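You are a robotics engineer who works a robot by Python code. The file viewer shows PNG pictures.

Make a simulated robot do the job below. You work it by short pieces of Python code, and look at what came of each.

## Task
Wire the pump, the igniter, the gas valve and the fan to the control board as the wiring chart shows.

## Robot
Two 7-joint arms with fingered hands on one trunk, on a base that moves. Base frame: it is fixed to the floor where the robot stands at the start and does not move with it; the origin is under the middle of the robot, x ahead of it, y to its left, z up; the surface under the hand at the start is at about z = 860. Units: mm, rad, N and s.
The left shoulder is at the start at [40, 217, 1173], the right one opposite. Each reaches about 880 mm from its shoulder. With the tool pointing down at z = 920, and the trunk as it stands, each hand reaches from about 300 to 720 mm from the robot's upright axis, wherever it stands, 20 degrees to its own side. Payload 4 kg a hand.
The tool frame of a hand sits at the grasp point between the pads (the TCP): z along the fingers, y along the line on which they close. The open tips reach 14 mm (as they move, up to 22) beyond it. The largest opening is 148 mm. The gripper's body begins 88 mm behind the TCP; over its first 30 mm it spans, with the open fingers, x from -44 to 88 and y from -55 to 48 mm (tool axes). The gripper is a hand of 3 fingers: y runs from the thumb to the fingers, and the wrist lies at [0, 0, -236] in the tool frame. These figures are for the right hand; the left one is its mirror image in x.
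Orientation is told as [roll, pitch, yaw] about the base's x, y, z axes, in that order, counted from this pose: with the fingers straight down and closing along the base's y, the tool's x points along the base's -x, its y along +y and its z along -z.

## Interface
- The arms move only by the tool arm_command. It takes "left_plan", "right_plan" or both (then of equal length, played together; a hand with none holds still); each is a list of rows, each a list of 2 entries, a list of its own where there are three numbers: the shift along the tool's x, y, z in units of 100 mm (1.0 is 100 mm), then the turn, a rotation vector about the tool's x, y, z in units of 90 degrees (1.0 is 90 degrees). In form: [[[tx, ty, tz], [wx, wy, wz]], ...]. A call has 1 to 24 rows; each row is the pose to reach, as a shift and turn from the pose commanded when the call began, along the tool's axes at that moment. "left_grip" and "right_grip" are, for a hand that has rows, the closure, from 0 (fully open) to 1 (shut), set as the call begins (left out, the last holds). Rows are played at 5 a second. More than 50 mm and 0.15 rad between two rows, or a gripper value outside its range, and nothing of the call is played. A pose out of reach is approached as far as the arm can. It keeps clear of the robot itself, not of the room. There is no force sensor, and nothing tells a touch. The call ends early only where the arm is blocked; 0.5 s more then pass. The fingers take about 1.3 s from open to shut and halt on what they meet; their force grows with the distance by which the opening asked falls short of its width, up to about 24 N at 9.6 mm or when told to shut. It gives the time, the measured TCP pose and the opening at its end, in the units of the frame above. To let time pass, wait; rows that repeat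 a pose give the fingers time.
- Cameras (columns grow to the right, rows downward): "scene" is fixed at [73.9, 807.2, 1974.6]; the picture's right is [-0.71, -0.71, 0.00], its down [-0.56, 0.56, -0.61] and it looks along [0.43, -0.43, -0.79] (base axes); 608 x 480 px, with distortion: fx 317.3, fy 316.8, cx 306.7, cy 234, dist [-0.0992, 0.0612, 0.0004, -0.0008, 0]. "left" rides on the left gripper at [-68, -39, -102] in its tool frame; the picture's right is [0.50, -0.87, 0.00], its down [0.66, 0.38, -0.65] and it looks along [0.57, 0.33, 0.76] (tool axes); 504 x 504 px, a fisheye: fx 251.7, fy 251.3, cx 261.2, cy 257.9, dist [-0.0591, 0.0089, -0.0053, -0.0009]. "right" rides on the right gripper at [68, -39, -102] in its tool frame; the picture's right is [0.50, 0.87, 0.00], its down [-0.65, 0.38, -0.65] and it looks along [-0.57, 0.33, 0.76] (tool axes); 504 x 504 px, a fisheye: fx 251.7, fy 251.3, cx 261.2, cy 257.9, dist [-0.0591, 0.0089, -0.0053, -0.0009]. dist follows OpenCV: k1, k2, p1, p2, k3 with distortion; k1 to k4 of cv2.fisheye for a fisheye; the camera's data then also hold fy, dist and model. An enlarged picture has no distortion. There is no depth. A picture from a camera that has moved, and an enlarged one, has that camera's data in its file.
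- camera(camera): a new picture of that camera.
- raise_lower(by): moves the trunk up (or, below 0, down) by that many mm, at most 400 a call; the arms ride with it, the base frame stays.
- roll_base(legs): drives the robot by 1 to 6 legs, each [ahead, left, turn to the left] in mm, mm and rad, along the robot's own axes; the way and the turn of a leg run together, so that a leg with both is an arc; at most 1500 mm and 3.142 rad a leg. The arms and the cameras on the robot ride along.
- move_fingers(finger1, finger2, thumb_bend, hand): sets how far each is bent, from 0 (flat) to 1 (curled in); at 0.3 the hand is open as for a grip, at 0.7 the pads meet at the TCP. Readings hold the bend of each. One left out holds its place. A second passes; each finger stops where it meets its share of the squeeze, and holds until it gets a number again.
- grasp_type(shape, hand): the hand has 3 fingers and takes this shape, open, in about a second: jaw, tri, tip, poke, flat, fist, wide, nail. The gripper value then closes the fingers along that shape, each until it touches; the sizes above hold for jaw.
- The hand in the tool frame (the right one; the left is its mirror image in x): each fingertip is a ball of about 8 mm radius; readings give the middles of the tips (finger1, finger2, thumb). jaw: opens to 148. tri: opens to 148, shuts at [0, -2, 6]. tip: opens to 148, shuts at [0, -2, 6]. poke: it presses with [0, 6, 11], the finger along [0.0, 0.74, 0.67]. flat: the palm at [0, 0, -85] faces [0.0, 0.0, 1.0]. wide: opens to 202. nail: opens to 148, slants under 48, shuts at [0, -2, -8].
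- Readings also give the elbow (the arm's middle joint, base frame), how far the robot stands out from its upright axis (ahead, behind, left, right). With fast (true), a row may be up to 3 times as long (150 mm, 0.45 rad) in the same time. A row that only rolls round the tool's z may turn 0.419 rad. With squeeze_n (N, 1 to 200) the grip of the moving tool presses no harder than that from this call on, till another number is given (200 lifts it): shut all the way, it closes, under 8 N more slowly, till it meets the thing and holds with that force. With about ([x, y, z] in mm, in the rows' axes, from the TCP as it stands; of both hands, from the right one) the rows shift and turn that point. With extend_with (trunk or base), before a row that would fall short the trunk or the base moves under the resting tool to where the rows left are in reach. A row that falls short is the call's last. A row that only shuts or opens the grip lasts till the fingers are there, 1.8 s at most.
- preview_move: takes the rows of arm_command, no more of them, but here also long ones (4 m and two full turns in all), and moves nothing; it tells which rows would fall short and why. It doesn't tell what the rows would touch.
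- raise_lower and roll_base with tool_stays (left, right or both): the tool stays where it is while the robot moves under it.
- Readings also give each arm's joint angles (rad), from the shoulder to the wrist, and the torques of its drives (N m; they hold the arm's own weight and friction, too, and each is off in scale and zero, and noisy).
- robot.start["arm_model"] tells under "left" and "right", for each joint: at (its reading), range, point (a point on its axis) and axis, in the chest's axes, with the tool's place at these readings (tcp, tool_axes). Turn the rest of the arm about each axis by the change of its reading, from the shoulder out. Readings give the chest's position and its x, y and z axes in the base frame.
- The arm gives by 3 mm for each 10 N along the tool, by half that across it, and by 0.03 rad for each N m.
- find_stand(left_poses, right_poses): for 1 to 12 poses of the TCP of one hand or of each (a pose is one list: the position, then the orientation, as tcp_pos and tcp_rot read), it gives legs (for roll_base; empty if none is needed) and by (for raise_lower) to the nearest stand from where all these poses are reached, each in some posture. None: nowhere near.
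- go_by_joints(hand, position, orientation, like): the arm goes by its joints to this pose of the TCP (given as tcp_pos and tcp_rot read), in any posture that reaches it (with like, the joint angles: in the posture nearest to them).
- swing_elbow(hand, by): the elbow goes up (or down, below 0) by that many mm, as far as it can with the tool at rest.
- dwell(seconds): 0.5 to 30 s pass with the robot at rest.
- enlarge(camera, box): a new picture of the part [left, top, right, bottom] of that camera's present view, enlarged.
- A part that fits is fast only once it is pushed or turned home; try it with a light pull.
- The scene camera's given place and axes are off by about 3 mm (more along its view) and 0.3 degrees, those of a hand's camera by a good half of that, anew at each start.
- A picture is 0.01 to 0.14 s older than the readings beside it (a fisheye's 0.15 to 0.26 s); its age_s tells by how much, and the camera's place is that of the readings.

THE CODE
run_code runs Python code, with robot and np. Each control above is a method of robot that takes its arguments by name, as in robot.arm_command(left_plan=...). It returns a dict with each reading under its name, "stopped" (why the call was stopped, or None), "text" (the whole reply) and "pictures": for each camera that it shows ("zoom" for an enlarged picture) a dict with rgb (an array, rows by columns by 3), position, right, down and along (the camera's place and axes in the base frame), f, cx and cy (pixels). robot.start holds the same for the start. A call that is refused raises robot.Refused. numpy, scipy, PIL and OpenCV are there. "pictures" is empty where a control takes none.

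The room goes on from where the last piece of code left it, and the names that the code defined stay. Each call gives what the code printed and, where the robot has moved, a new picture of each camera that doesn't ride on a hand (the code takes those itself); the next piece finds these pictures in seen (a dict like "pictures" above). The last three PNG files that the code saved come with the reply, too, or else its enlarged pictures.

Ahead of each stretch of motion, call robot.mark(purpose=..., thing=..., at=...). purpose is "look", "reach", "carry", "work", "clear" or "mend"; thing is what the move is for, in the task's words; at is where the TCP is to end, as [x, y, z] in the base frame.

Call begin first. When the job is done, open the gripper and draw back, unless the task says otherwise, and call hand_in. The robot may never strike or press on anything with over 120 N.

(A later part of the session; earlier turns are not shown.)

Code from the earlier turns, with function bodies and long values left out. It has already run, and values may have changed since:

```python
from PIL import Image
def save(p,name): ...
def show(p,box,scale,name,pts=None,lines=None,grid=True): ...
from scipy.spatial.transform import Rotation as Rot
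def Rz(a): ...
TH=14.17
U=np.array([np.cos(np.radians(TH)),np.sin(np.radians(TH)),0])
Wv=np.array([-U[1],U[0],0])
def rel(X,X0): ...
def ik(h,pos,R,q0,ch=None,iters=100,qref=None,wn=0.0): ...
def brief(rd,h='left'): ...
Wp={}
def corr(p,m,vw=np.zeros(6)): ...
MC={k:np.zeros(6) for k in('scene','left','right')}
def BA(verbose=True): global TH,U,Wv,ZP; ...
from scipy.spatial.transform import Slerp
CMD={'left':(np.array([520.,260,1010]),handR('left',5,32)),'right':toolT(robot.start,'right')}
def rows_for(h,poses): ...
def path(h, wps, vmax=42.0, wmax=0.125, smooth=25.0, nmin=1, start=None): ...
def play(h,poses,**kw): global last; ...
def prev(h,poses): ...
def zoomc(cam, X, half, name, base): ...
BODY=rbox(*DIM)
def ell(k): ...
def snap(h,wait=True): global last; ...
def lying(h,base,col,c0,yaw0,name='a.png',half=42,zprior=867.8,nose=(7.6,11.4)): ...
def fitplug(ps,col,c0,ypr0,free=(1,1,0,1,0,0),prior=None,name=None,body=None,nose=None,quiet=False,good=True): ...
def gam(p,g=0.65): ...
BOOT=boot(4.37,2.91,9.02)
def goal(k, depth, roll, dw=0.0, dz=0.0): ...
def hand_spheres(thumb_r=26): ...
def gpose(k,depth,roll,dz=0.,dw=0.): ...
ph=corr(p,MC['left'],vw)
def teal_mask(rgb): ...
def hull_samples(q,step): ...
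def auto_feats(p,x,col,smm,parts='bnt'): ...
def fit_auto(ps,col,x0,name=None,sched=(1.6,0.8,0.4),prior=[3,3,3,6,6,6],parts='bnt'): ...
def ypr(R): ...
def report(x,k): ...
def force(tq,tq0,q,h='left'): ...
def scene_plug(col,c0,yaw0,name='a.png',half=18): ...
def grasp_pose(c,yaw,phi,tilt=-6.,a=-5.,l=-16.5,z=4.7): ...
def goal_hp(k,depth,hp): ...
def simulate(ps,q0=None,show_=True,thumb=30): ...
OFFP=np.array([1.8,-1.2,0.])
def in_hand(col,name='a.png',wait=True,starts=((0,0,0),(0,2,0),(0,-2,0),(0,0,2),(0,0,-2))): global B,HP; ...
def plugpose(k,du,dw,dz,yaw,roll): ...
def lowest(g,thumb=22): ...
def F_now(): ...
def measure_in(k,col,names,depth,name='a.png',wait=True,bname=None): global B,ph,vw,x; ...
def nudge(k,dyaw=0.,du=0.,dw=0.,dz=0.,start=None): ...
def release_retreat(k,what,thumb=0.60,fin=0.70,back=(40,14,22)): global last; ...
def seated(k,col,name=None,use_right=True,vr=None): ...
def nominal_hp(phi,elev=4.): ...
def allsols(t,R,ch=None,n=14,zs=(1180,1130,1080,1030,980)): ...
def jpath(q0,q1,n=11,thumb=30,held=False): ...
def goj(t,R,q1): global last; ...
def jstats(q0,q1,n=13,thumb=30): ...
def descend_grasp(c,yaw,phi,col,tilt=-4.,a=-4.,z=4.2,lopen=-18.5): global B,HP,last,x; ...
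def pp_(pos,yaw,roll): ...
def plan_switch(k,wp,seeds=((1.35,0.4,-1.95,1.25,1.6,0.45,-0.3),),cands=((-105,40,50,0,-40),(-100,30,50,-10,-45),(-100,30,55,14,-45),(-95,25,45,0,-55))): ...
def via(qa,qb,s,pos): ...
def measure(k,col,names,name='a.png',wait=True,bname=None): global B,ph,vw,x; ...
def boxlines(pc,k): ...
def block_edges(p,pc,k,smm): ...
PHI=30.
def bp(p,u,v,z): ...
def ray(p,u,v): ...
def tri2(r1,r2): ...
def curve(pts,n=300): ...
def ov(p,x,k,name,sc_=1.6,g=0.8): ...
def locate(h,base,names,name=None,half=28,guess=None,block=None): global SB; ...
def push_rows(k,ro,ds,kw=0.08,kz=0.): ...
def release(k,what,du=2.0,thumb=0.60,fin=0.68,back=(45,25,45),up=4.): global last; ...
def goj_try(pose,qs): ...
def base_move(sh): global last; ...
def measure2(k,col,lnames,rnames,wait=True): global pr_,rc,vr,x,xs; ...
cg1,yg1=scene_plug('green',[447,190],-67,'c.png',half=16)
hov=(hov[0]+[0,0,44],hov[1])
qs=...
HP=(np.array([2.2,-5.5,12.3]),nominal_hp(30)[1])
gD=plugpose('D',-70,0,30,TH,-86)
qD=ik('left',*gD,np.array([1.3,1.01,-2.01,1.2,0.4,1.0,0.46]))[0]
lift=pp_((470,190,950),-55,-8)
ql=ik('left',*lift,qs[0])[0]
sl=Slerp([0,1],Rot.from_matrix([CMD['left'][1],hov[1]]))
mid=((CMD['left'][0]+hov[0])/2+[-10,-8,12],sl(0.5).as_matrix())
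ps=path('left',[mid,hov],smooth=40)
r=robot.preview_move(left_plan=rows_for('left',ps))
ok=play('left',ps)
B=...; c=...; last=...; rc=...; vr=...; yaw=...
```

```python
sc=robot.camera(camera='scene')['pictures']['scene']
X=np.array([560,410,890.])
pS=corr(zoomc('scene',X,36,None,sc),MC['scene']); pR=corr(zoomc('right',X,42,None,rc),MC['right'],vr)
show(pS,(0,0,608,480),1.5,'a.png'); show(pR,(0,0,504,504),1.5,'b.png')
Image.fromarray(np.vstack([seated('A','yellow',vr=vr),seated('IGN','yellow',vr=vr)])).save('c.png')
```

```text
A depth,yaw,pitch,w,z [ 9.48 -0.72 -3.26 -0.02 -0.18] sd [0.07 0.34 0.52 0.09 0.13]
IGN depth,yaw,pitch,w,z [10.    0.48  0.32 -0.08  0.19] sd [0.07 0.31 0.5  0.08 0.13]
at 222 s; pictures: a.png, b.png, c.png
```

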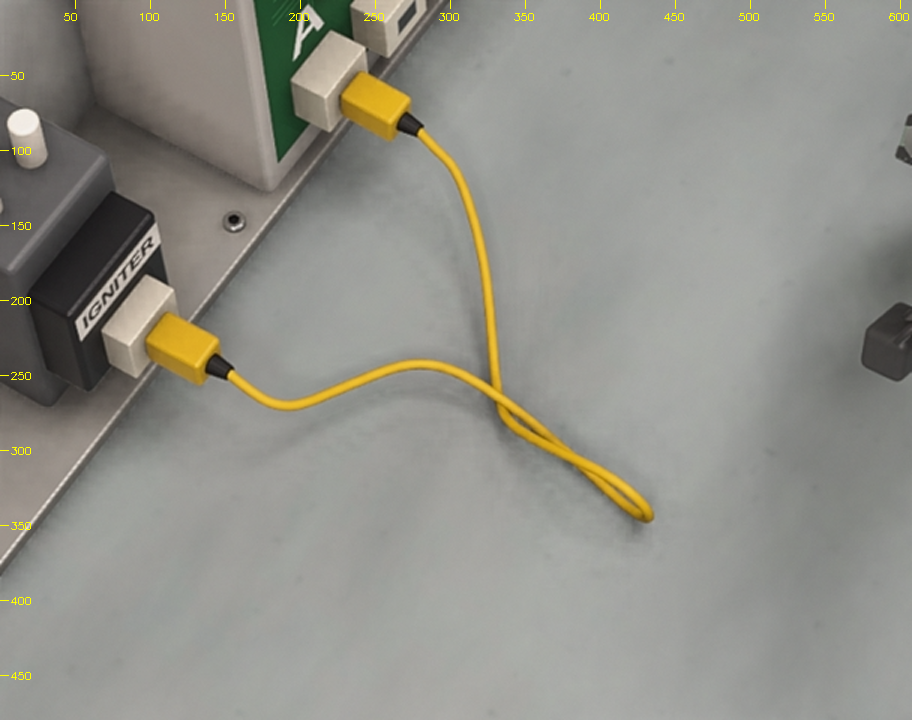

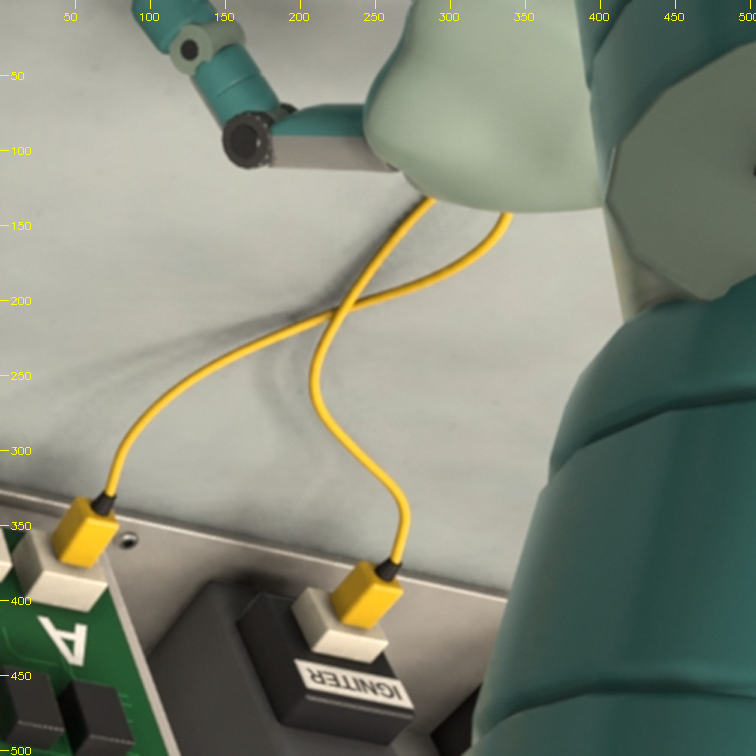

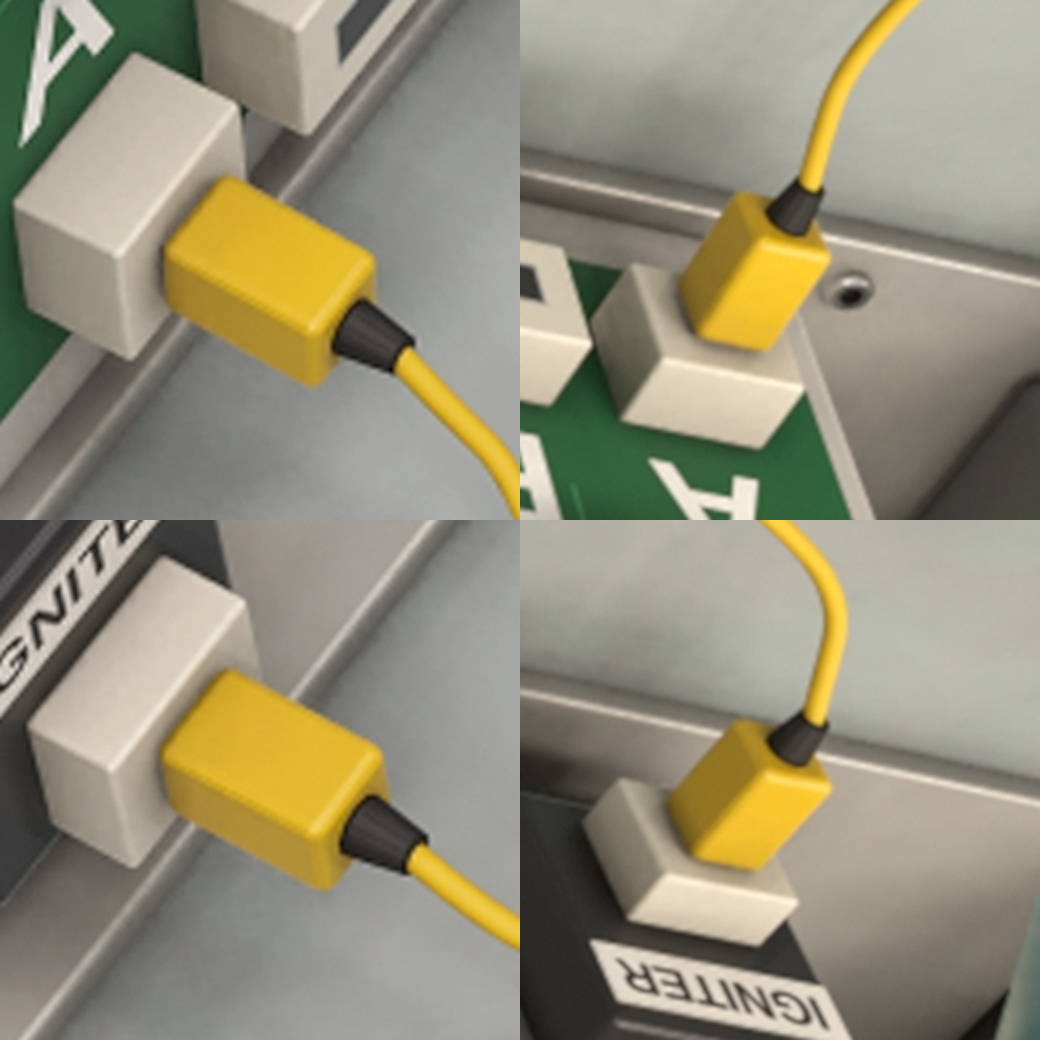

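```python
cA=curve([(72,328),(83,295),(110,262),(160,232),(230,206),(290,185),(325,163),(338,143)]); cI=curve([(265,372),(270,345),(255,315),(220,285),(211,255),(232,203),(260,165),(288,133)])
YP=[]
for cR,pts in ((cA,[(283,90),(303,115),(318,150),(326,200),(331,255),(340,283),(365,297),(390,312)]),(cI,[(157,252),(190,270),(235,256),(285,243),(331,263),(365,290),(400,318)])):
    for uv in pts:
        T=[tri2(ray(pS,*uv),ray(pR,*q)) for q in cR]; d=np.array([t[1] for t in T]); i=d.argmin(); YP.append(T[i][0]); print(uv,i,round(d[i],1),rel(T[i][0],Wp['A']).round(),T[i][0].round())
YP=np.array(YP)
PA=BODY@Rz(TH).T+Wp['A']-13*U; PB=BOOT@Rz(TH).T+Wp['A']-13*U
for k in 'DC':
  for phi in (30,35,40,45):
    hp=(None,)*2; t_,R_=grasp_pose(np.zeros(3),0,phi,-4,a=-5,l=-9.5,z=4.5); hp=(R_.T@(-t_),R_.T); g=goal_hp(k,12,hp); Sx=hand_spheres(20); Wd=Sx[:,:3]@g[1].T+g[0]
    def dmin(Pp): D_=np.linalg.norm(Wd[:,None]-Pp[None],axis=2)-Sx[:,3:4]; i=np.unravel_index(D_.argmin(),D_.shape); return round(D_.min(),1),int(i[0])
    print(k,phi,'hp',hp[0].round(1),'plug',dmin(PA),'boot',dmin(PB),'cable',dmin(YP))
```

```text
(283, 90) 4 0.2 [-37.  -0.  -5.] [635. 355. 909.]
(303, 115) 33 0.3 [-53.   3. -17.] [619. 353. 897.]
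(318, 150) 66 0.0 [-70.  13. -29.] [600. 359. 885.]
(326, 200) 111 0.0 [-90.  35. -40.] [576. 376. 874.]
(331, 255) 164 0.1 [-111.   63.  -46.] [549. 398. 868.]
(340, 283) 198 0.0 [-126.   78.  -44.] [530. 408. 870.]
(365, 297) 233 0.1 [-147.   83.  -32.] [508. 409. 882.]
(390, 312) 266 0.0 [-167.   88.  -25.] [488. 408. 889.]
(157, 252) 3 0.2 [-38. 135.  -1.] [602. 485. 914.]
(190, 270) 41 0.2 [-56. 129. -14.] [586. 476. 900.]
(235, 256) 99 0.1 [-67. 101. -30.] [582. 445. 884.]
(285, 243) 140 0.1 [-87.  77. -33.] [568. 417. 881.]
(331, 263) 189 0.1 [-115.   70.  -41.] [543. 404. 873.]
(365, 290) 236 0.3 [-141.   73.  -47.] [517. 400. 867.]
(400, 318) 287 0.2 [-167.   77.  -50.] [490. 397. 864.]
D 30 hp [ 1.8 -5.4 12.9] plug (np.float64(10.6), 31) boot (np.float64(8.7), 48) cable (np.float64(-4.2), 51)
D 35 hp [ 1.1 -5.4 13. ] plug (np.float64(18.5), 31) boot (np.float64(16.8), 31) cable (np.float64(-8.7), 51)
D 40 hp [ 0.5 -5.4 13.1] plug (np.float64(27.2), 31) boot (np.float64(24.4), 31) cable (np.float64(-4.8), 51)
D 45 hp [-0.1 -5.4 13.1] plug (np.float64(36.4), 31) boot (np.float64(32.9), 31) cable (np.float64(6.7), 51)
C 30 hp [ 1.8 -5.4 12.9] plug (np.float64(13.0), 28) boot (np.float64(12.6), 48) cable (np.float64(-13.1), 47)
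C 35 hp [ 1.1 -5.4 13. ] plug (np.float64(13.5), 28) boot (np.float64(17.1), 28) cable (np.float64(-9.1), 47)
C 40 hp [ 0.5 -5.4 13.1] plug (np.float64(14.5), 27) boot (np.float64(18.5), 28) cable (np.float64(-12.3), 51)
C 45 hp [-0.1 -5.4 13.1] plug (np.float64(16.4), 27) boot (np.float64(19.9), 28) cable (np.float64(-11.2), 51)
at 222 s; pictures: none, as the robot has not moved
```

```python
descend_grasp(c,yaw,31,'green',tilt=-5.,a=-5.,z=3.6)
x=in_hand('green'); print(x); HP_pick=HP
OFFC=np.array([1.8,-0.8,1.6]); DR=np.eye(3)
t,R=CMD['left']
g_pre=plugpose('D',-58,0,14,TH,-89)
ps=path('left',[(t+[2,0,24],R),pp_((490,200,950),-45,-18),pp_((570,208,968),-8,-62),plugpose('D',-85,0,34,TH-2,-86),g_pre],smooth=14); print(len(ps)); simulate(ps,thumb=20);
prev('left',ps)
```

```text
None t 223.6 [425.6, 198.0, 876.6] [-0.099, 0.538, 1.952] q [2.002, 1.464, -2.358, 2.138, -1.716, 0.857, 0.728] elb [135.8, 442.7, 1174.7] tips [[-6.4, 3.6, 4.9], [7.9, 3.7, 6.1], [0.5, -33.6, 5.0]] tq [6.65, -7.23, 5.81, -0.37, -0.09, -0.39, -0.11] chest [34.5, -133.2, 1167.6]
None t 225.1 [424.6, 198.2, 876.1] [-0.099, 0.538, 1.952] q [2.002, 1.464, -2.358, 2.142, -1.717, 0.857, 0.731] elb [135.8, 442.7, 1174.7] tips [[-4.9, 2.8, 3.0], [5.9, 2.5, 4.1], [-0.2, -23.2, 8.3]] tq [7.48, -6.53, 6.3, 0.0, -0.15, -0.3, -0.15] chest [34.8, -133.1, 1167.6]
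fit [438.13 195.84 867.65 -68.48   0.58  -0.42] sd [0.12 0.4  0.22 0.21 0.22 0.41] sh [] n 148 med 0.58 out 8
   pts [80, 31, 37]
HP [ 1.8  -8.95 11.5 ] hand axis in plug frame [ 0.52  0.11 -0.85]
tips in plug frame [[-9.5, -12.6, 2.6], [0.3, -12.2, 7.3], [-4.1, 13.8, 3.0]]
[438.13 195.84 867.65 -68.48   0.58  -0.42]
20
[428. 199. 892.] [ 2.03  1.46 -2.34  2.13 -1.69  0.9   0.71] 0.0 elb [ 135.  442. 1176.] low 872.0 front -226.0
[438. 199. 911.] [ 2.06  1.45 -2.31  2.1  -1.64  0.96  0.76] 0.0 elb [ 140.  441. 1182.] low 891.0 front -217.0
[450. 199. 925.] [ 2.08  1.42 -2.29  2.06 -1.58  0.99  0.83] 0.0 elb [ 149.  439. 1189.] low 906.0 front -207.0
[462. 199. 939.] [ 2.09  1.39 -2.27  2.02 -1.53  1.02  0.9 ] 0.0 elb [ 158.  437. 1196.] low 920.0 front -196.0
[474. 200. 953.] [ 2.11  1.36 -2.26  1.97 -1.48  1.05  0.98] 0.0 elb [ 167.  434. 1202.] low 934.0 front -187.0
[485. 201. 962.] [ 2.09  1.34 -2.24  1.91 -1.39  1.06  1.02] 0.0 elb [ 174.  432. 1205.] low 941.0 front -178.0
[495. 202. 964.] [ 2.06  1.33 -2.22  1.85 -1.29  1.04  1.02] 0.0 elb [ 177.  431. 1204.] low 942.0 front -171.0
[505. 203. 967.] [ 2.02  1.32 -2.21  1.79 -1.18  1.02  1.02] 0.0 elb [ 181.  430. 1201.] low 943.0 front -164.0
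[515. 205. 969.] [ 1.98  1.31 -2.19  1.74 -1.08  1.    1.02] 0.0 elb [ 185.  429. 1199.] low 944.0 front -158.0
[525. 206. 971.] [ 1.94  1.31 -2.17  1.69 -0.97  0.99  1.03] 0.0 elb [ 189.  428. 1195.] low 945.0 front -152.0
[535. 207. 974.] [ 1.9   1.3  -2.15  1.64 -0.87  0.97  1.04] 0.0 elb [ 192.  427. 1192.] low 946.0 front -143.0
[545. 209. 976.] [ 1.86  1.29 -2.13  1.6  -0.77  0.96  1.06] 0.0 elb [ 195.  426. 1188.] low 948.0 front -131.0
[554. 210. 979.] [ 1.82  1.29 -2.11  1.57 -0.68  0.93  1.08] 0.0 elb [ 198.  425. 1184.] low 949.0 front -120.0
[565. 211. 980.] [ 1.77  1.28 -2.09  1.55 -0.57  0.9   1.09] 0.0 elb [ 200.  424. 1179.] low 949.0 front -109.0
[576. 213. 976.] [ 1.68  1.28 -2.04  1.53 -0.42  0.84  1.05] 0.0 elb [ 201.  424. 1169.] low 941.0 front -99.0
[587. 215. 971.] [ 1.58  1.28 -1.98  1.51 -0.25  0.79  0.98] 0.0 elb [ 202.  424. 1158.] low 932.0 front -90.0
[598. 217. 967.] [ 1.48  1.28 -1.91  1.5  -0.08  0.75  0.89] 0.0 elb [ 204.  423. 1146.] low 923.0 front -81.0
[610. 219. 962.] [ 1.37  1.26 -1.83  1.49  0.1   0.71  0.8 ] 0.0 elb [ 206.  421. 1133.] low 914.0 front -70.0
[628. 223. 950.] [ 1.27  1.21 -1.77  1.41  0.24  0.74  0.7 ] 0.0 elb [ 219.  413. 1116.] low 898.0 front -52.0
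[641. 226. 940.] [ 1.23  1.17 -1.75  1.34  0.27  0.78  0.66] 0.0 elb [ 230.  406. 1105.] low 888.0 front -39.0
every row is in reach
left fingertips at the last pose, as now bent (base frame): [[640.0, 219.0, 942.0], [648.0, 228.0, 943.0], [645.0, 223.0, 916.0]]
at 226 s; pictures: scene, a.png
```

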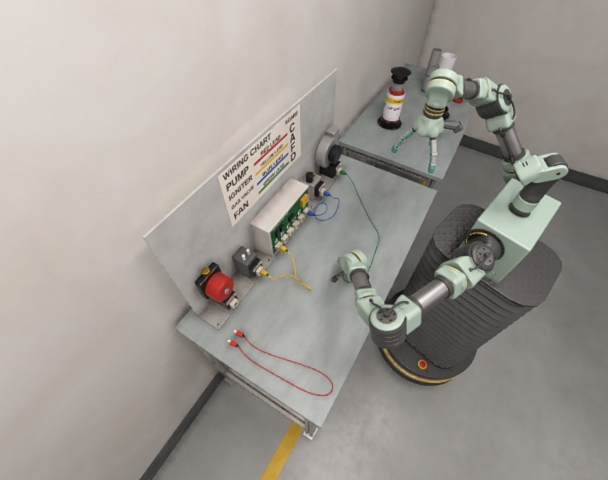

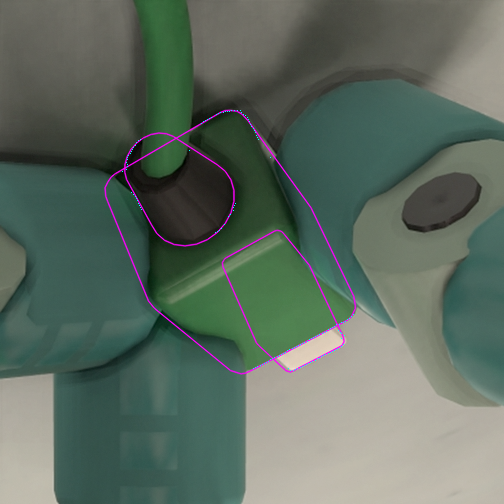

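```python
last=robot.move_fingers(finger1=0.73,finger2=0.73,thumb_bend=0.82,hand='left'); brief(last)
x=in_hand('green'); HP_pick=HP
g_pre=plugpose('D',-58,0,14,TH,-89); t,R=CMD['left']
ps=path('left',[(t+[2,0,24],R),pp_((490,200,950),-45,-18),pp_((570,208,968),-8,-62),plugpose('D',-85,0,34,TH-2,-86),g_pre],smooth=14)
robot.mark(purpose='carry',thing='second green plug to socket D of the control board',at=list(map(float,goal('D',-3,-90)[0])))
if play('left',ps):
    brief(last)
    x=in_hand('green'); print(x); save(B,'b.png')
    x=measure('D','green',['C','D','E'],wait=False)
    rc=robot.camera(camera='right')['pictures']['right']; save(zoomc('right',Wp['D']-100*U,100,None,rc),'c.png')
```

```text
None t 226.9 [425.8, 198.5, 877.0] [-0.102, 0.538, 1.949] q [2.004, 1.466, -2.358, 2.142, -1.719, 0.859, 0.731] elb [135.0, 441.8, 1176.7] tips [[-6.5, 6.2, 5.0], [6.4, 6.3, 4.9], [-0.1, -19.9, 9.0]] tq [7.0, -6.56, 5.27, 0.66, -0.13, 0.11, -0.09] chest [34.8, -133.1, 1167.6]
fit [436.01 194.01 866.78 -70.24   0.28  -3.17] sd [0.12 0.42 0.23 0.22 0.22 0.4 ] sh [] n 137 med 0.3 out 5
   pts [76, 28, 33]
HP [ 2.14 -6.2  12.45] hand axis in plug frame [ 0.51  0.16 -0.84]
tips in plug frame [[-10.6, -13.7, 1.7], [0.8, -13.6, 6.8], [-3.5, 13.9, 3.3]]
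None t 232.0 [638.6, 227.5, 938.7] [1.392, 0.012, -2.348] q [1.176, 1.201, -1.627, 1.389, 0.106, 0.696, 0.841] elb [218.5, 410.1, 1102.0] tips [[-5.8, 4.2, 4.1], [6.0, 3.4, 4.3], [0.1, -21.0, 13.0]] tq [12.7, 4.1, 7.19, -0.11, 0.34, 0.46, -0.06] chest [36.3, -133.6, 1166.5]
fit [652.07 217.58 929.01  13.59  -0.99 -88.98] sd [0.49 0.12 0.04 0.16 0.11 0.41] sh [] n 157 med 0.49 out 1
   pts [58, 40, 59]
HP [ 1.87 -6.21 16.55] hand axis in plug frame [ 0.52  0.17 -0.84]
tips in plug frame [[-11.3, -15.2, 4.3], [-2.0, -13.3, 11.1], [-5.0, 13.3, 3.3]]
[652.07 217.58 929.01  13.59  -0.99 -88.98]
locate [-1.81  0.28 -1.32  0.27  0.51  0.22] sd [0.26 0.37 0.36 1.3  1.89 1.89] {'C': 20, 'D': 0, 'E': 13} block 84 med 0.17
fit [649.45 218.74 926.79  13.61  -0.99 -89.  ] sd [0.5  0.12 0.04 0.16 0.11 0.42] sh [] n 160 med 0.52 out 2
   pts [56, 41, 63]
nose tip [-33.85  -3.26  13.03] yaw -0.6 pitch -0.99 roll -89.0
true-cmd [-2.54  1.95 -2.17] plug in hand [ 2.01 -6.22 16.85] was [ 1.87 -6.21 16.55] tq [13.69, 5.43, 7.09, 0.14, 0.31, 0.52, -0.09] elbow [218.5, 410.1, 1102.0]
at 233 s; pictures: scene, b.png, a.png, c.png
```

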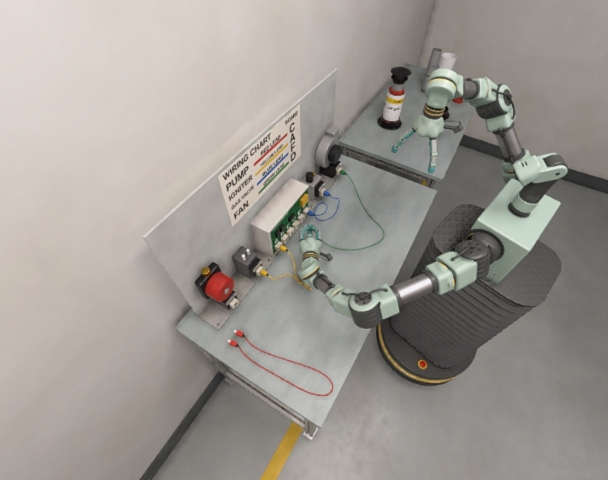

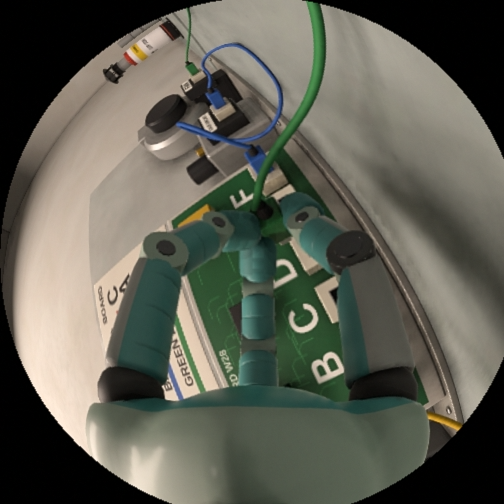

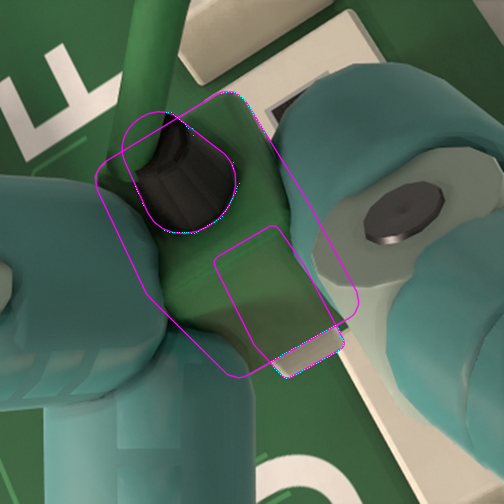

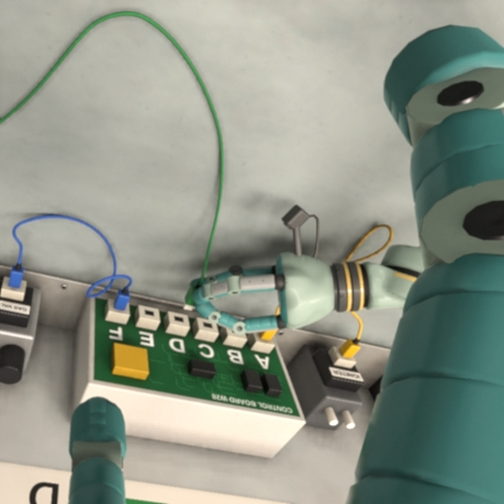

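```python
vr=locate('right',rc,['B','C','D','E'],half=20,guess=vr)
pr_=corr(zoomc('right',x[:3]+5*U,14,None,rc),MC['right'],vr)
sc=robot.camera(camera='scene')['pictures']['scene']; pS=corr(zoomc('scene',x[:3]+5*U,13,None,sc),MC['scene'])
ov(pr_,x,'D','a.png'); ov(pS,x,'D','b.png')
show(gam(ph,0.6),(0,0,504,504),1.8,'c.png',grid=True);
print(last['left_bend'],last['left_fingertips'])
```

```text
locate [-1.92 -0.21 -1.73  1.95 -0.76  1.4 ] sd [1.16 0.94 1.07 1.42 1.66 1.31] {'B': 7, 'C': 48, 'D': 48, 'E': 48} block 0 med 0.38
[0.71, 0.71, 0.7] [[-5.7, 7.0, 4.5], [5.9, 5.1, 3.9], [-0.5, -20.3, 13.5]]
at 233 s; pictures: a.png, b.png, c.png
```

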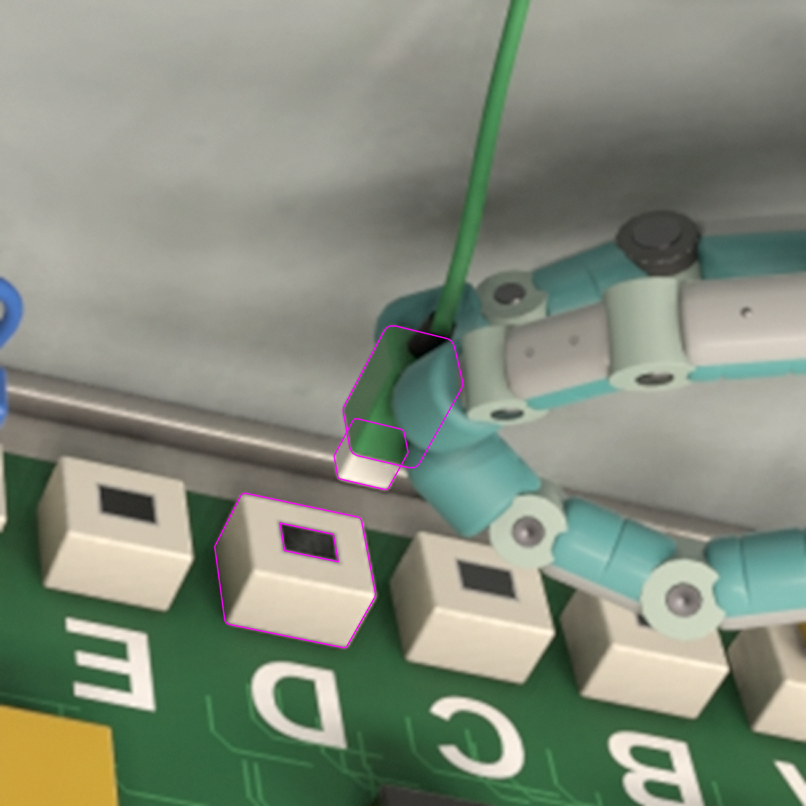

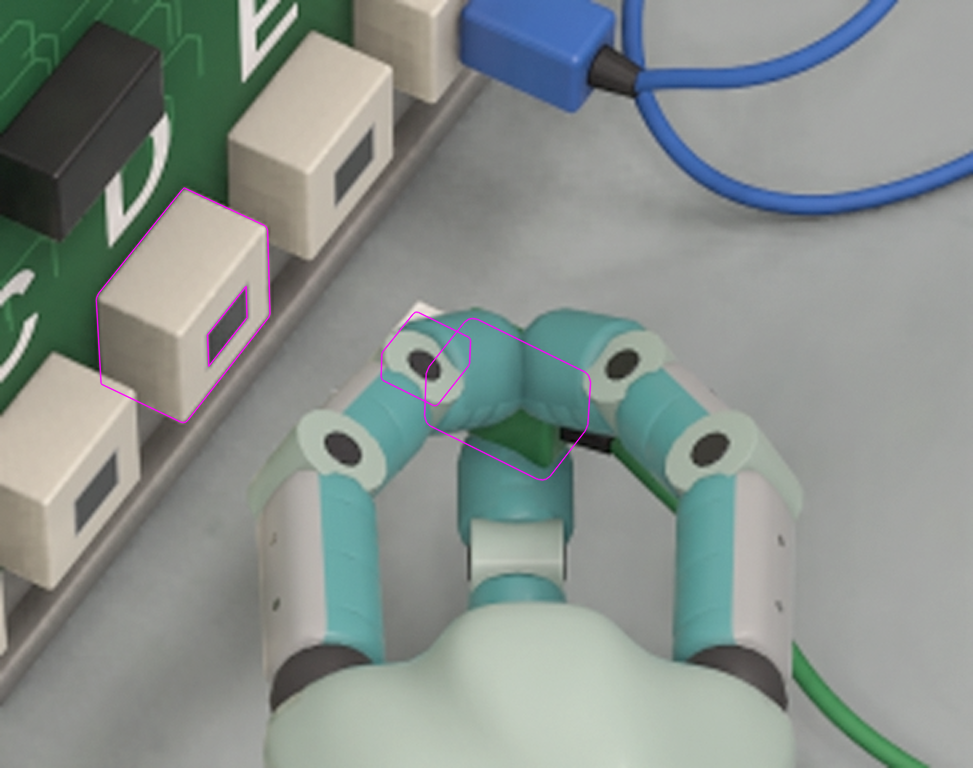

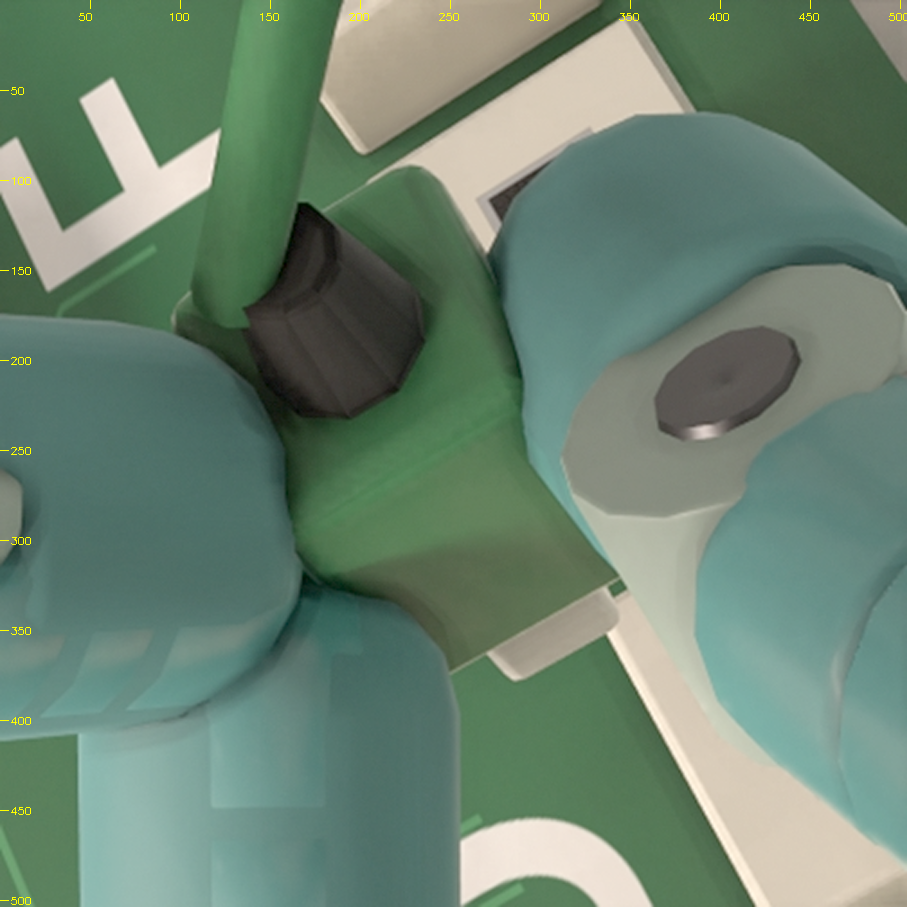

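```python
x_old=x.copy(); HP_old=HP
x=measure('D','green',['C','D','E'],wait=True); brief(last); print(last['left_bend'])
pr_=corr(zoomc('right',x[:3]+5*U,14,None,rc),MC['right'],vr); pS=corr(zoomc('scene',x[:3]+5*U,13,None,sc),MC['scene'])
xs=fit_auto([ph,pr_],'green',x,'c.png',sched=(1,0.5,0.3)); report(xs,'D')
ov(pS,xs,'D','b.png');
```

```text
locate [-1.84  0.28 -1.3   0.35  0.47  0.17] sd [0.27 0.38 0.36 1.31 1.9  1.9 ] {'C': 16, 'D': 0, 'E': 12} block 85 med 0.12
fit [649.31 218.54 927.07  13.02  -2.26 -87.57] sd [0.41 0.11 0.04 0.15 0.13 0.44] sh [] n 171 med 0.45 out 2
   pts [56, 39, 76]
nose tip [-34.05  -3.66  13.82] yaw -1.19 pitch -2.26 roll -87.57
true-cmd [-2.53  2.07 -2.04] plug in hand [ 1.71 -6.04 16.95] was [ 1.87 -6.21 16.55] tq [13.19, 5.14, 7.25, -0.1, 0.32, 0.57, -0.09] elbow [218.5, 410.1, 1102.0]
None t 233.2 [638.7, 227.3, 938.5] [1.392, 0.012, -2.348] q [1.176, 1.201, -1.628, 1.391, 0.106, 0.695, 0.841] elb [218.5, 410.1, 1102.0] tips [[-6.6, 3.8, 4.8], [5.9, 3.7, 3.8], [0.0, -21.3, 14.8]] tq [13.19, 5.14, 7.25, -0.1, 0.32, 0.57, -0.09] chest [36.6, -133.6, 1166.5]
[0.71, 0.71, 0.7]
fit [649.47 218.51 927.09  13.08  -2.25 -87.41] sd [0.19 0.05 0.03 0.1  0.12 0.38] sh [0.14 0.22] n 274 med 0.38 out 3
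   pts [56, 39, 75, 58, 39, 7]
nose tip [-33.9   -3.71  13.83] yaw -1.13 pitch -2.25 roll -87.41
at 233 s; pictures: scene, a.png, c.png, b.png
```

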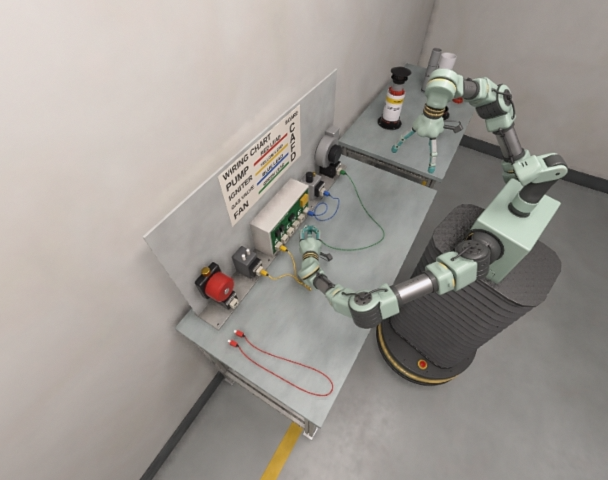

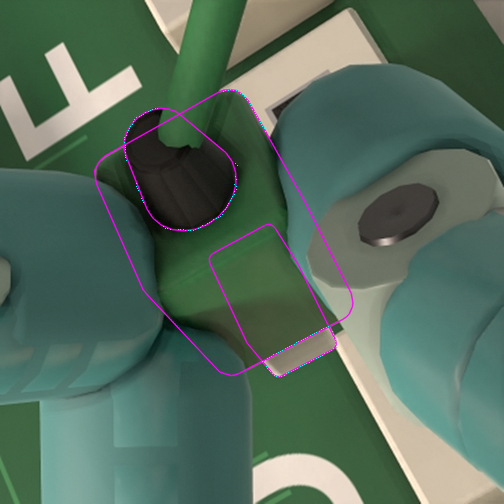

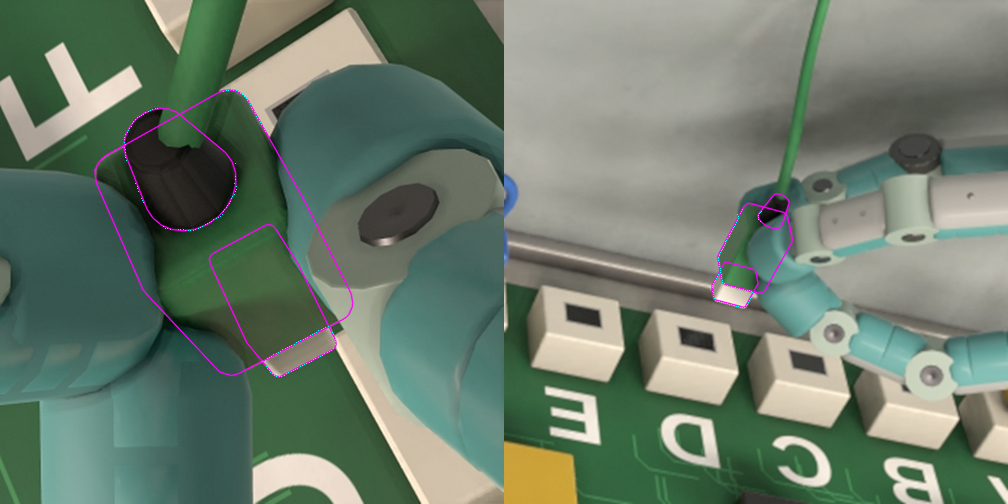

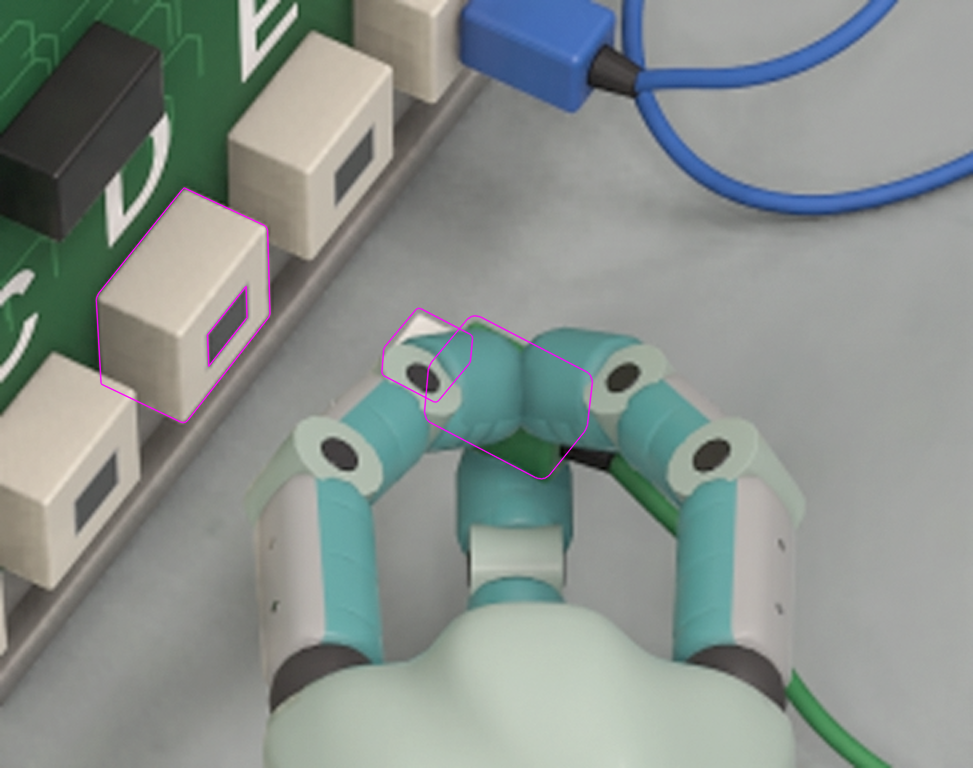

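```python
last=robot.move_fingers(finger1=0.72,finger2=0.72,thumb_bend=0.68,hand='left'); brief(last); print(last['left_bend'])
x=in_hand('green',wait=False); brief(last)
x=measure('D','green',['C','D','E'],wait=True); brief(last); print(last['left_bend'])
rc=robot.camera(camera='right')['pictures']['right']
pr_=corr(zoomc('right',x[:3]+5*U,14,None,rc),MC['right'],vr); pS=corr(zoomc('scene',x[:3]+5*U,13,None,sc),MC['scene'])
xs=fit_auto([ph,pr_],'green',x,'c.png',sched=(1,0.5,0.3)); report(xs,'D')
ov(pS,xs,'D','b.png');
```

```text
None t 234.6 [638.7, 227.3, 938.5] [1.392, 0.012, -2.348] q [1.176, 1.201, -1.628, 1.391, 0.106, 0.695, 0.841] elb [218.5, 410.1, 1102.0] tips [[-7.0, 3.2, 4.7], [6.7, 2.9, 4.8], [0.5, -12.5, 6.6]] tq [13.19, 4.73, 7.1, -0.19, 0.32, 0.55, -0.08] chest [36.5, -133.6, 1166.5]
[0.71, 0.71, 0.68]
fit [650.78 215.39 933.27  14.38  -4.28 -87.44] sd [2.99 3.   0.63 6.   0.56 5.89] sh [] n 28 med 0.06 out 0
   pts [28]
HP [-0.55 -1.88 16.38] hand axis in plug frame [ 0.49  0.18 -0.85]
tips in plug frame [[-10.5, -7.6, 6.0], [1.2, -6.2, 13.0], [-5.6, 8.8, 10.1]]
None t 234.6 [638.7, 227.3, 938.5] [1.392, 0.012, -2.348] q [1.176, 1.201, -1.628, 1.391, 0.106, 0.695, 0.841] elb [218.5, 410.1, 1102.0] tips [[-7.0, 3.2, 4.7], [6.7, 2.9, 4.8], [0.5, -12.5, 6.6]] tq [13.19, 4.73, 7.1, -0.19, 0.32, 0.55, -0.08] chest [36.5, -133.6, 1166.5]
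locate [-1.81  0.43 -1.22 -0.27  0.53 -0.16] sd [0.24 0.37 0.36 0.86 1.89 1.89] {'C': 31, 'D': 0, 'E': 28} block 40 med 0.23
fit [647.25 215.49 930.68  14.52  -3.   -91.6 ] sd [2.68 1.21 0.42 5.85 1.98 1.37] sh [] n 37 med 0.53 out 2
   pts [37]
nose tip [-36.81  -5.51  17.73] yaw 0.31 pitch -3.0 roll -91.6
true-cmd [-2.49  2.1  -1.97] plug in hand [-1.92 -2.39 16.99] was [-0.55 -1.88 16.38] tq [12.99, 4.55, 7.21, 0.0, 0.32, 0.53, -0.12] elbow [218.5, 410.1, 1102.0]
None t 235.1 [638.7, 227.2, 938.5] [1.392, 0.012, -2.348] q [1.176, 1.201, -1.628, 1.391, 0.106, 0.695, 0.841] elb [218.5, 410.1, 1102.0] tips [[-7.0, 3.2, 4.7], [6.7, 2.9, 4.8], [0.1, -11.7, 5.9]] tq [12.99, 4.55, 7.21, 0.0, 0.32, 0.53, -0.12] chest [36.5, -133.6, 1166.5]
[0.71, 0.71, 0.68]
fit [646.5  215.74 930.59  14.04  -2.82 -91.88] sd [0.84 0.16 0.29 2.29 1.78 1.16] sh [-0.01 -0.06] n 49 med 0.42 out 4
   pts [35, 14]
nose tip [-37.47  -5.27  17.57] yaw -0.17 pitch -2.82 roll -91.88
at 235 s; pictures: scene, a.png, c.png, b.png
```

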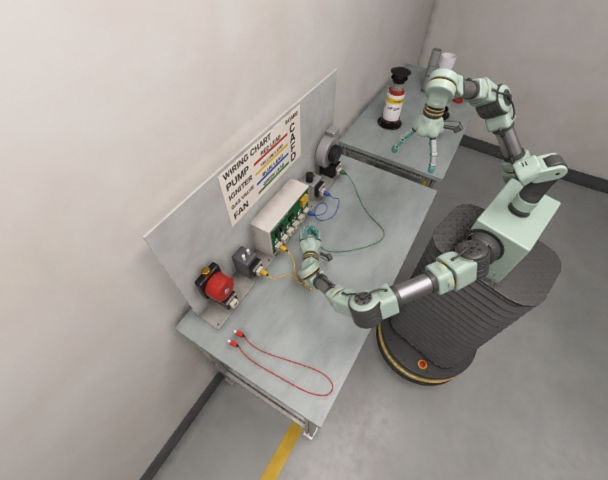

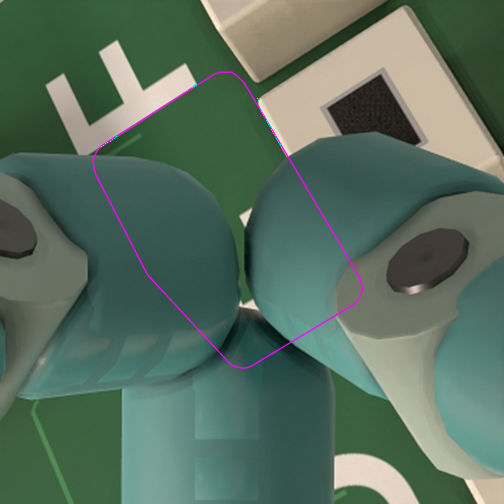

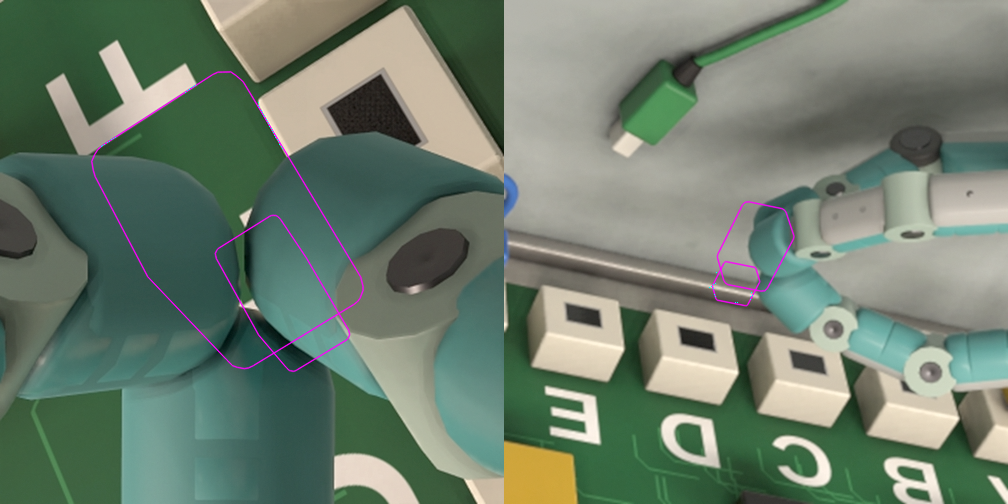

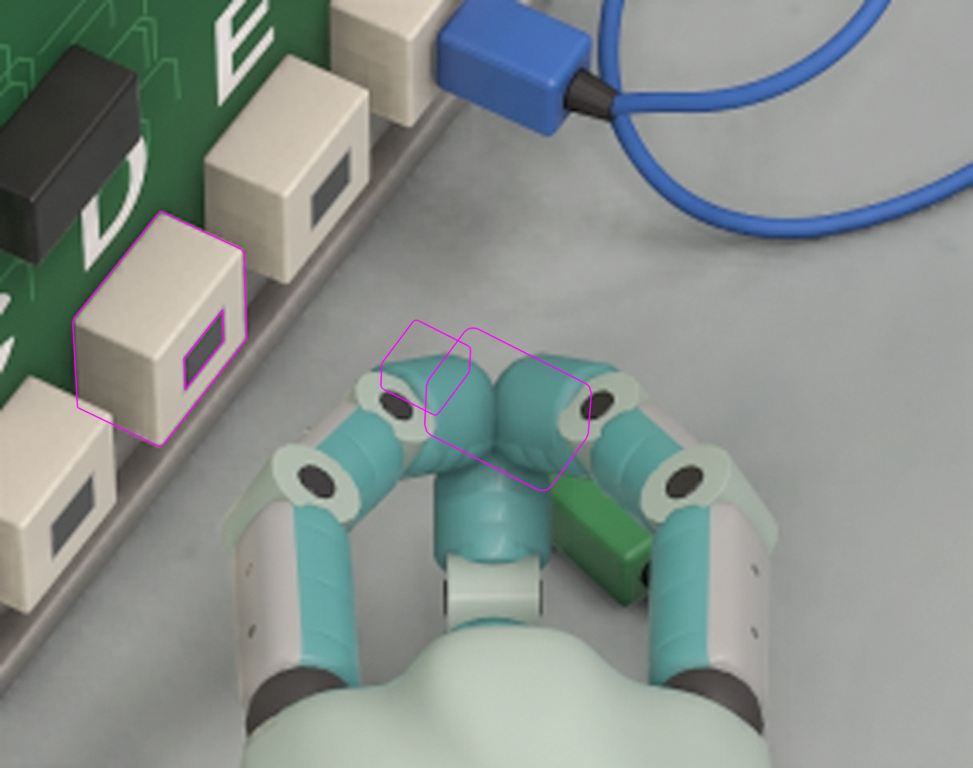

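```python
Xp=bp(pr_,155,103,868); print(Xp)
pr2=corr(zoomc('right',Xp,12,None,rc),MC['right'],vr)
for nose,nm in (((8,12),'a.png'),((12,8),'b.png')):
    xx=fitplug(pr2,'green',Xp,[-5,0,0],name=nm,nose=nose,good=False,prior=[20,20,2,40,10,10]); print(nose,xx)
save(zoomc('right',Wp['D']-150*U-100*Wv,130,None,rc),'c.png')
```

```text
[648.41 185.57 868.  ]
fit [648.26 184.91 868.    -2.82   0.     0.  ] sd [0.11 0.08 0.68] n 97 inl 76 med 0.86
(8, 12) [648.26 184.91 868.    -2.82   0.     0.  ]
fit [648.26 184.91 868.    -2.82   0.     0.  ] sd [0.11 0.08 0.68] n 97 inl 76 med 0.86
(12, 8) [648.26 184.91 868.    -2.82   0.     0.  ]
at 235 s; pictures: a.png, b.png, c.png
```

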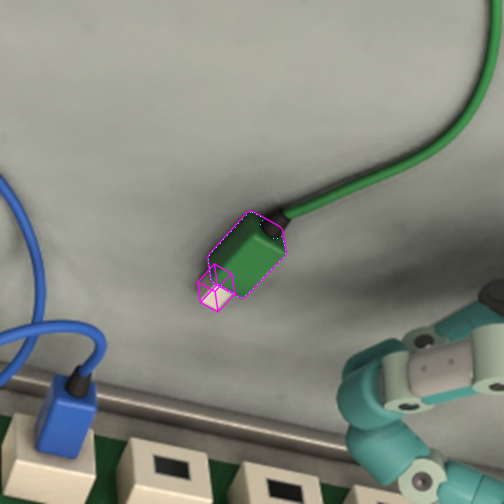

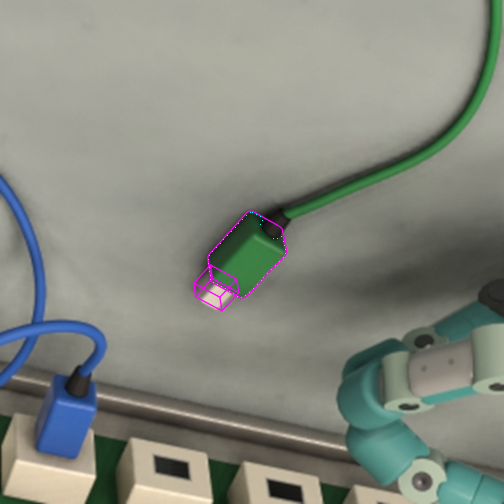

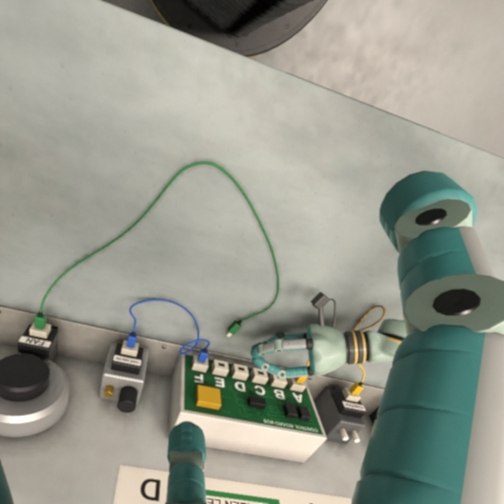

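```python
cg=np.array([648.3,184.9,ZP]); yg=-2.8
hov=grasp_pose(cg+OFFP,yg,30,-4); hov=(hov[0]+[0,0,44],hov[1])
sl=Slerp([0,1],Rot.from_matrix([CMD['left'][1],hov[1]]))
mid=((CMD['left'][0]+hov[0])/2-12*U+[0,0,12],sl(0.5).as_matrix())
ps=path('left',[mid,hov],smooth=30); simulate(ps,thumb=35); prev('left',ps)
robot.mark(purpose='mend',thing='pick up the green plug that slipped out',at=list(map(float,grasp_pose(cg+OFFP,yg,30,-4)[0])))
if play('left',ps):
    last=robot.move_fingers(finger1=0.705,finger2=0.705,thumb_bend=0.56,hand='left'); brief(last)
    B=snap('left',False); c,yaw=lying('left',B,'green',cg+OFFP,yg,nose=(8,12)); print(c,yaw,'offset',c-cg); save(B,'b.png')
    vw=locate('left',B,['C','D','E'])
```

```text
[639. 225. 938.] [ 1.22  1.2  -1.66  1.39  0.05  0.67  0.88] 0.0 elb [ 224.  410. 1108.] low 882.0 front -41.0
[638. 221. 939.] [ 1.3   1.2  -1.73  1.43 -0.05  0.61  0.96] 0.0 elb [ 225.  411. 1120.] low 887.0 front -43.0
[636. 216. 939.] [ 1.43  1.21 -1.85  1.48 -0.19  0.54  1.08] 0.0 elb [ 228.  412. 1137.] low 894.0 front -46.0
[634. 211. 940.] [ 1.58  1.2  -1.99  1.53 -0.34  0.47  1.22] 0.0 elb [ 232.  411. 1156.] low 897.0 front -49.0
[633. 206. 941.] [ 1.74  1.17 -2.16  1.58 -0.49  0.42  1.37] 0.0 elb [ 240.  407. 1179.] low 899.0 front -52.0
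[631. 201. 941.] [ 1.9   1.12 -2.34  1.62 -0.62  0.36  1.51] 0.0 elb [ 250.  400. 1206.] low 902.0 front -55.0
[630. 196. 941.] [ 2.04  1.03 -2.53  1.66 -0.71  0.29  1.63] 0.0 elb [ 264.  386. 1237.] low 904.0 front -57.0
[631. 192. 939.] [ 2.08  0.99 -2.55  1.69 -1.1   0.31  1.98] 0.1 elb [ 274.  376. 1249.] low 905.0 front -58.0
[633. 188. 935.] [ 2.09  0.94 -2.55  1.72 -1.44  0.37  2.24] 0.1 elb [ 285.  366. 1258.] low 906.0 front -58.0
[635. 184. 932.] [ 2.09  0.88 -2.55  1.73 -1.68  0.45  2.41] 0.1 elb [ 298.  353. 1267.] low 906.0 front -57.0
[637. 180. 929.] [ 2.1   0.83 -2.55  1.75 -1.85  0.54  2.5 ] 0.1 elb [ 311.  338. 1275.] low 907.0 front -57.0
[639. 176. 926.] [ 2.09  0.76 -2.55  1.76 -1.98  0.64  2.55] 0.1 elb [ 325.  322. 1282.] low 906.0 front -55.0
[641. 173. 923.] [ 2.08  0.71 -2.55  1.77 -2.06  0.72  2.56] 0.1 elb [ 336.  307. 1286.] low 903.0 front -53.0
[642. 171. 922.] [ 2.08  0.69 -2.55  1.77 -2.1   0.76  2.56] 0.1 elb [ 342.  300. 1288.] low 902.0 front -53.0
every row is in reach
left fingertips at the last pose, as now bent (base frame): [[638.0, 169.0, 914.0], [650.0, 169.0, 921.0], [645.0, 183.0, 917.0]]
None t 239.4 [642.2, 171.1, 922.6] [-0.073, 0.521, 3.058] q [2.054, 0.723, -2.485, 1.782, -2.136, 0.815, 2.538] elb [333.7, 306.6, 1283.2] tips [[-8.0, 3.3, 5.4], [7.4, 4.3, 5.8], [0.3, -34.1, 5.8]] tq [17.67, -4.4, 5.89, -2.42, -0.35, -0.17, -0.12] chest [37.4, -134.0, 1169.6]
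fit [651.8  183.68 866.12  -4.42   0.     0.  ] sd [0.15 0.05 0.14 0.15] n 291 inl 198 med 0.48
[650.92 183.89 866.96] -4.423230042760427 offset [ 2.62 -1.01 -0.72]
locate [-0.87  0.18 -0.57  1.23  0.16 -0.6 ] sd [0.19 0.37 0.34 1.08 1.91 1.79] {'C': 48, 'D': 13, 'E': 39} block 0 med 0.48
at 239 s; pictures: scene, a.png, b.png
```

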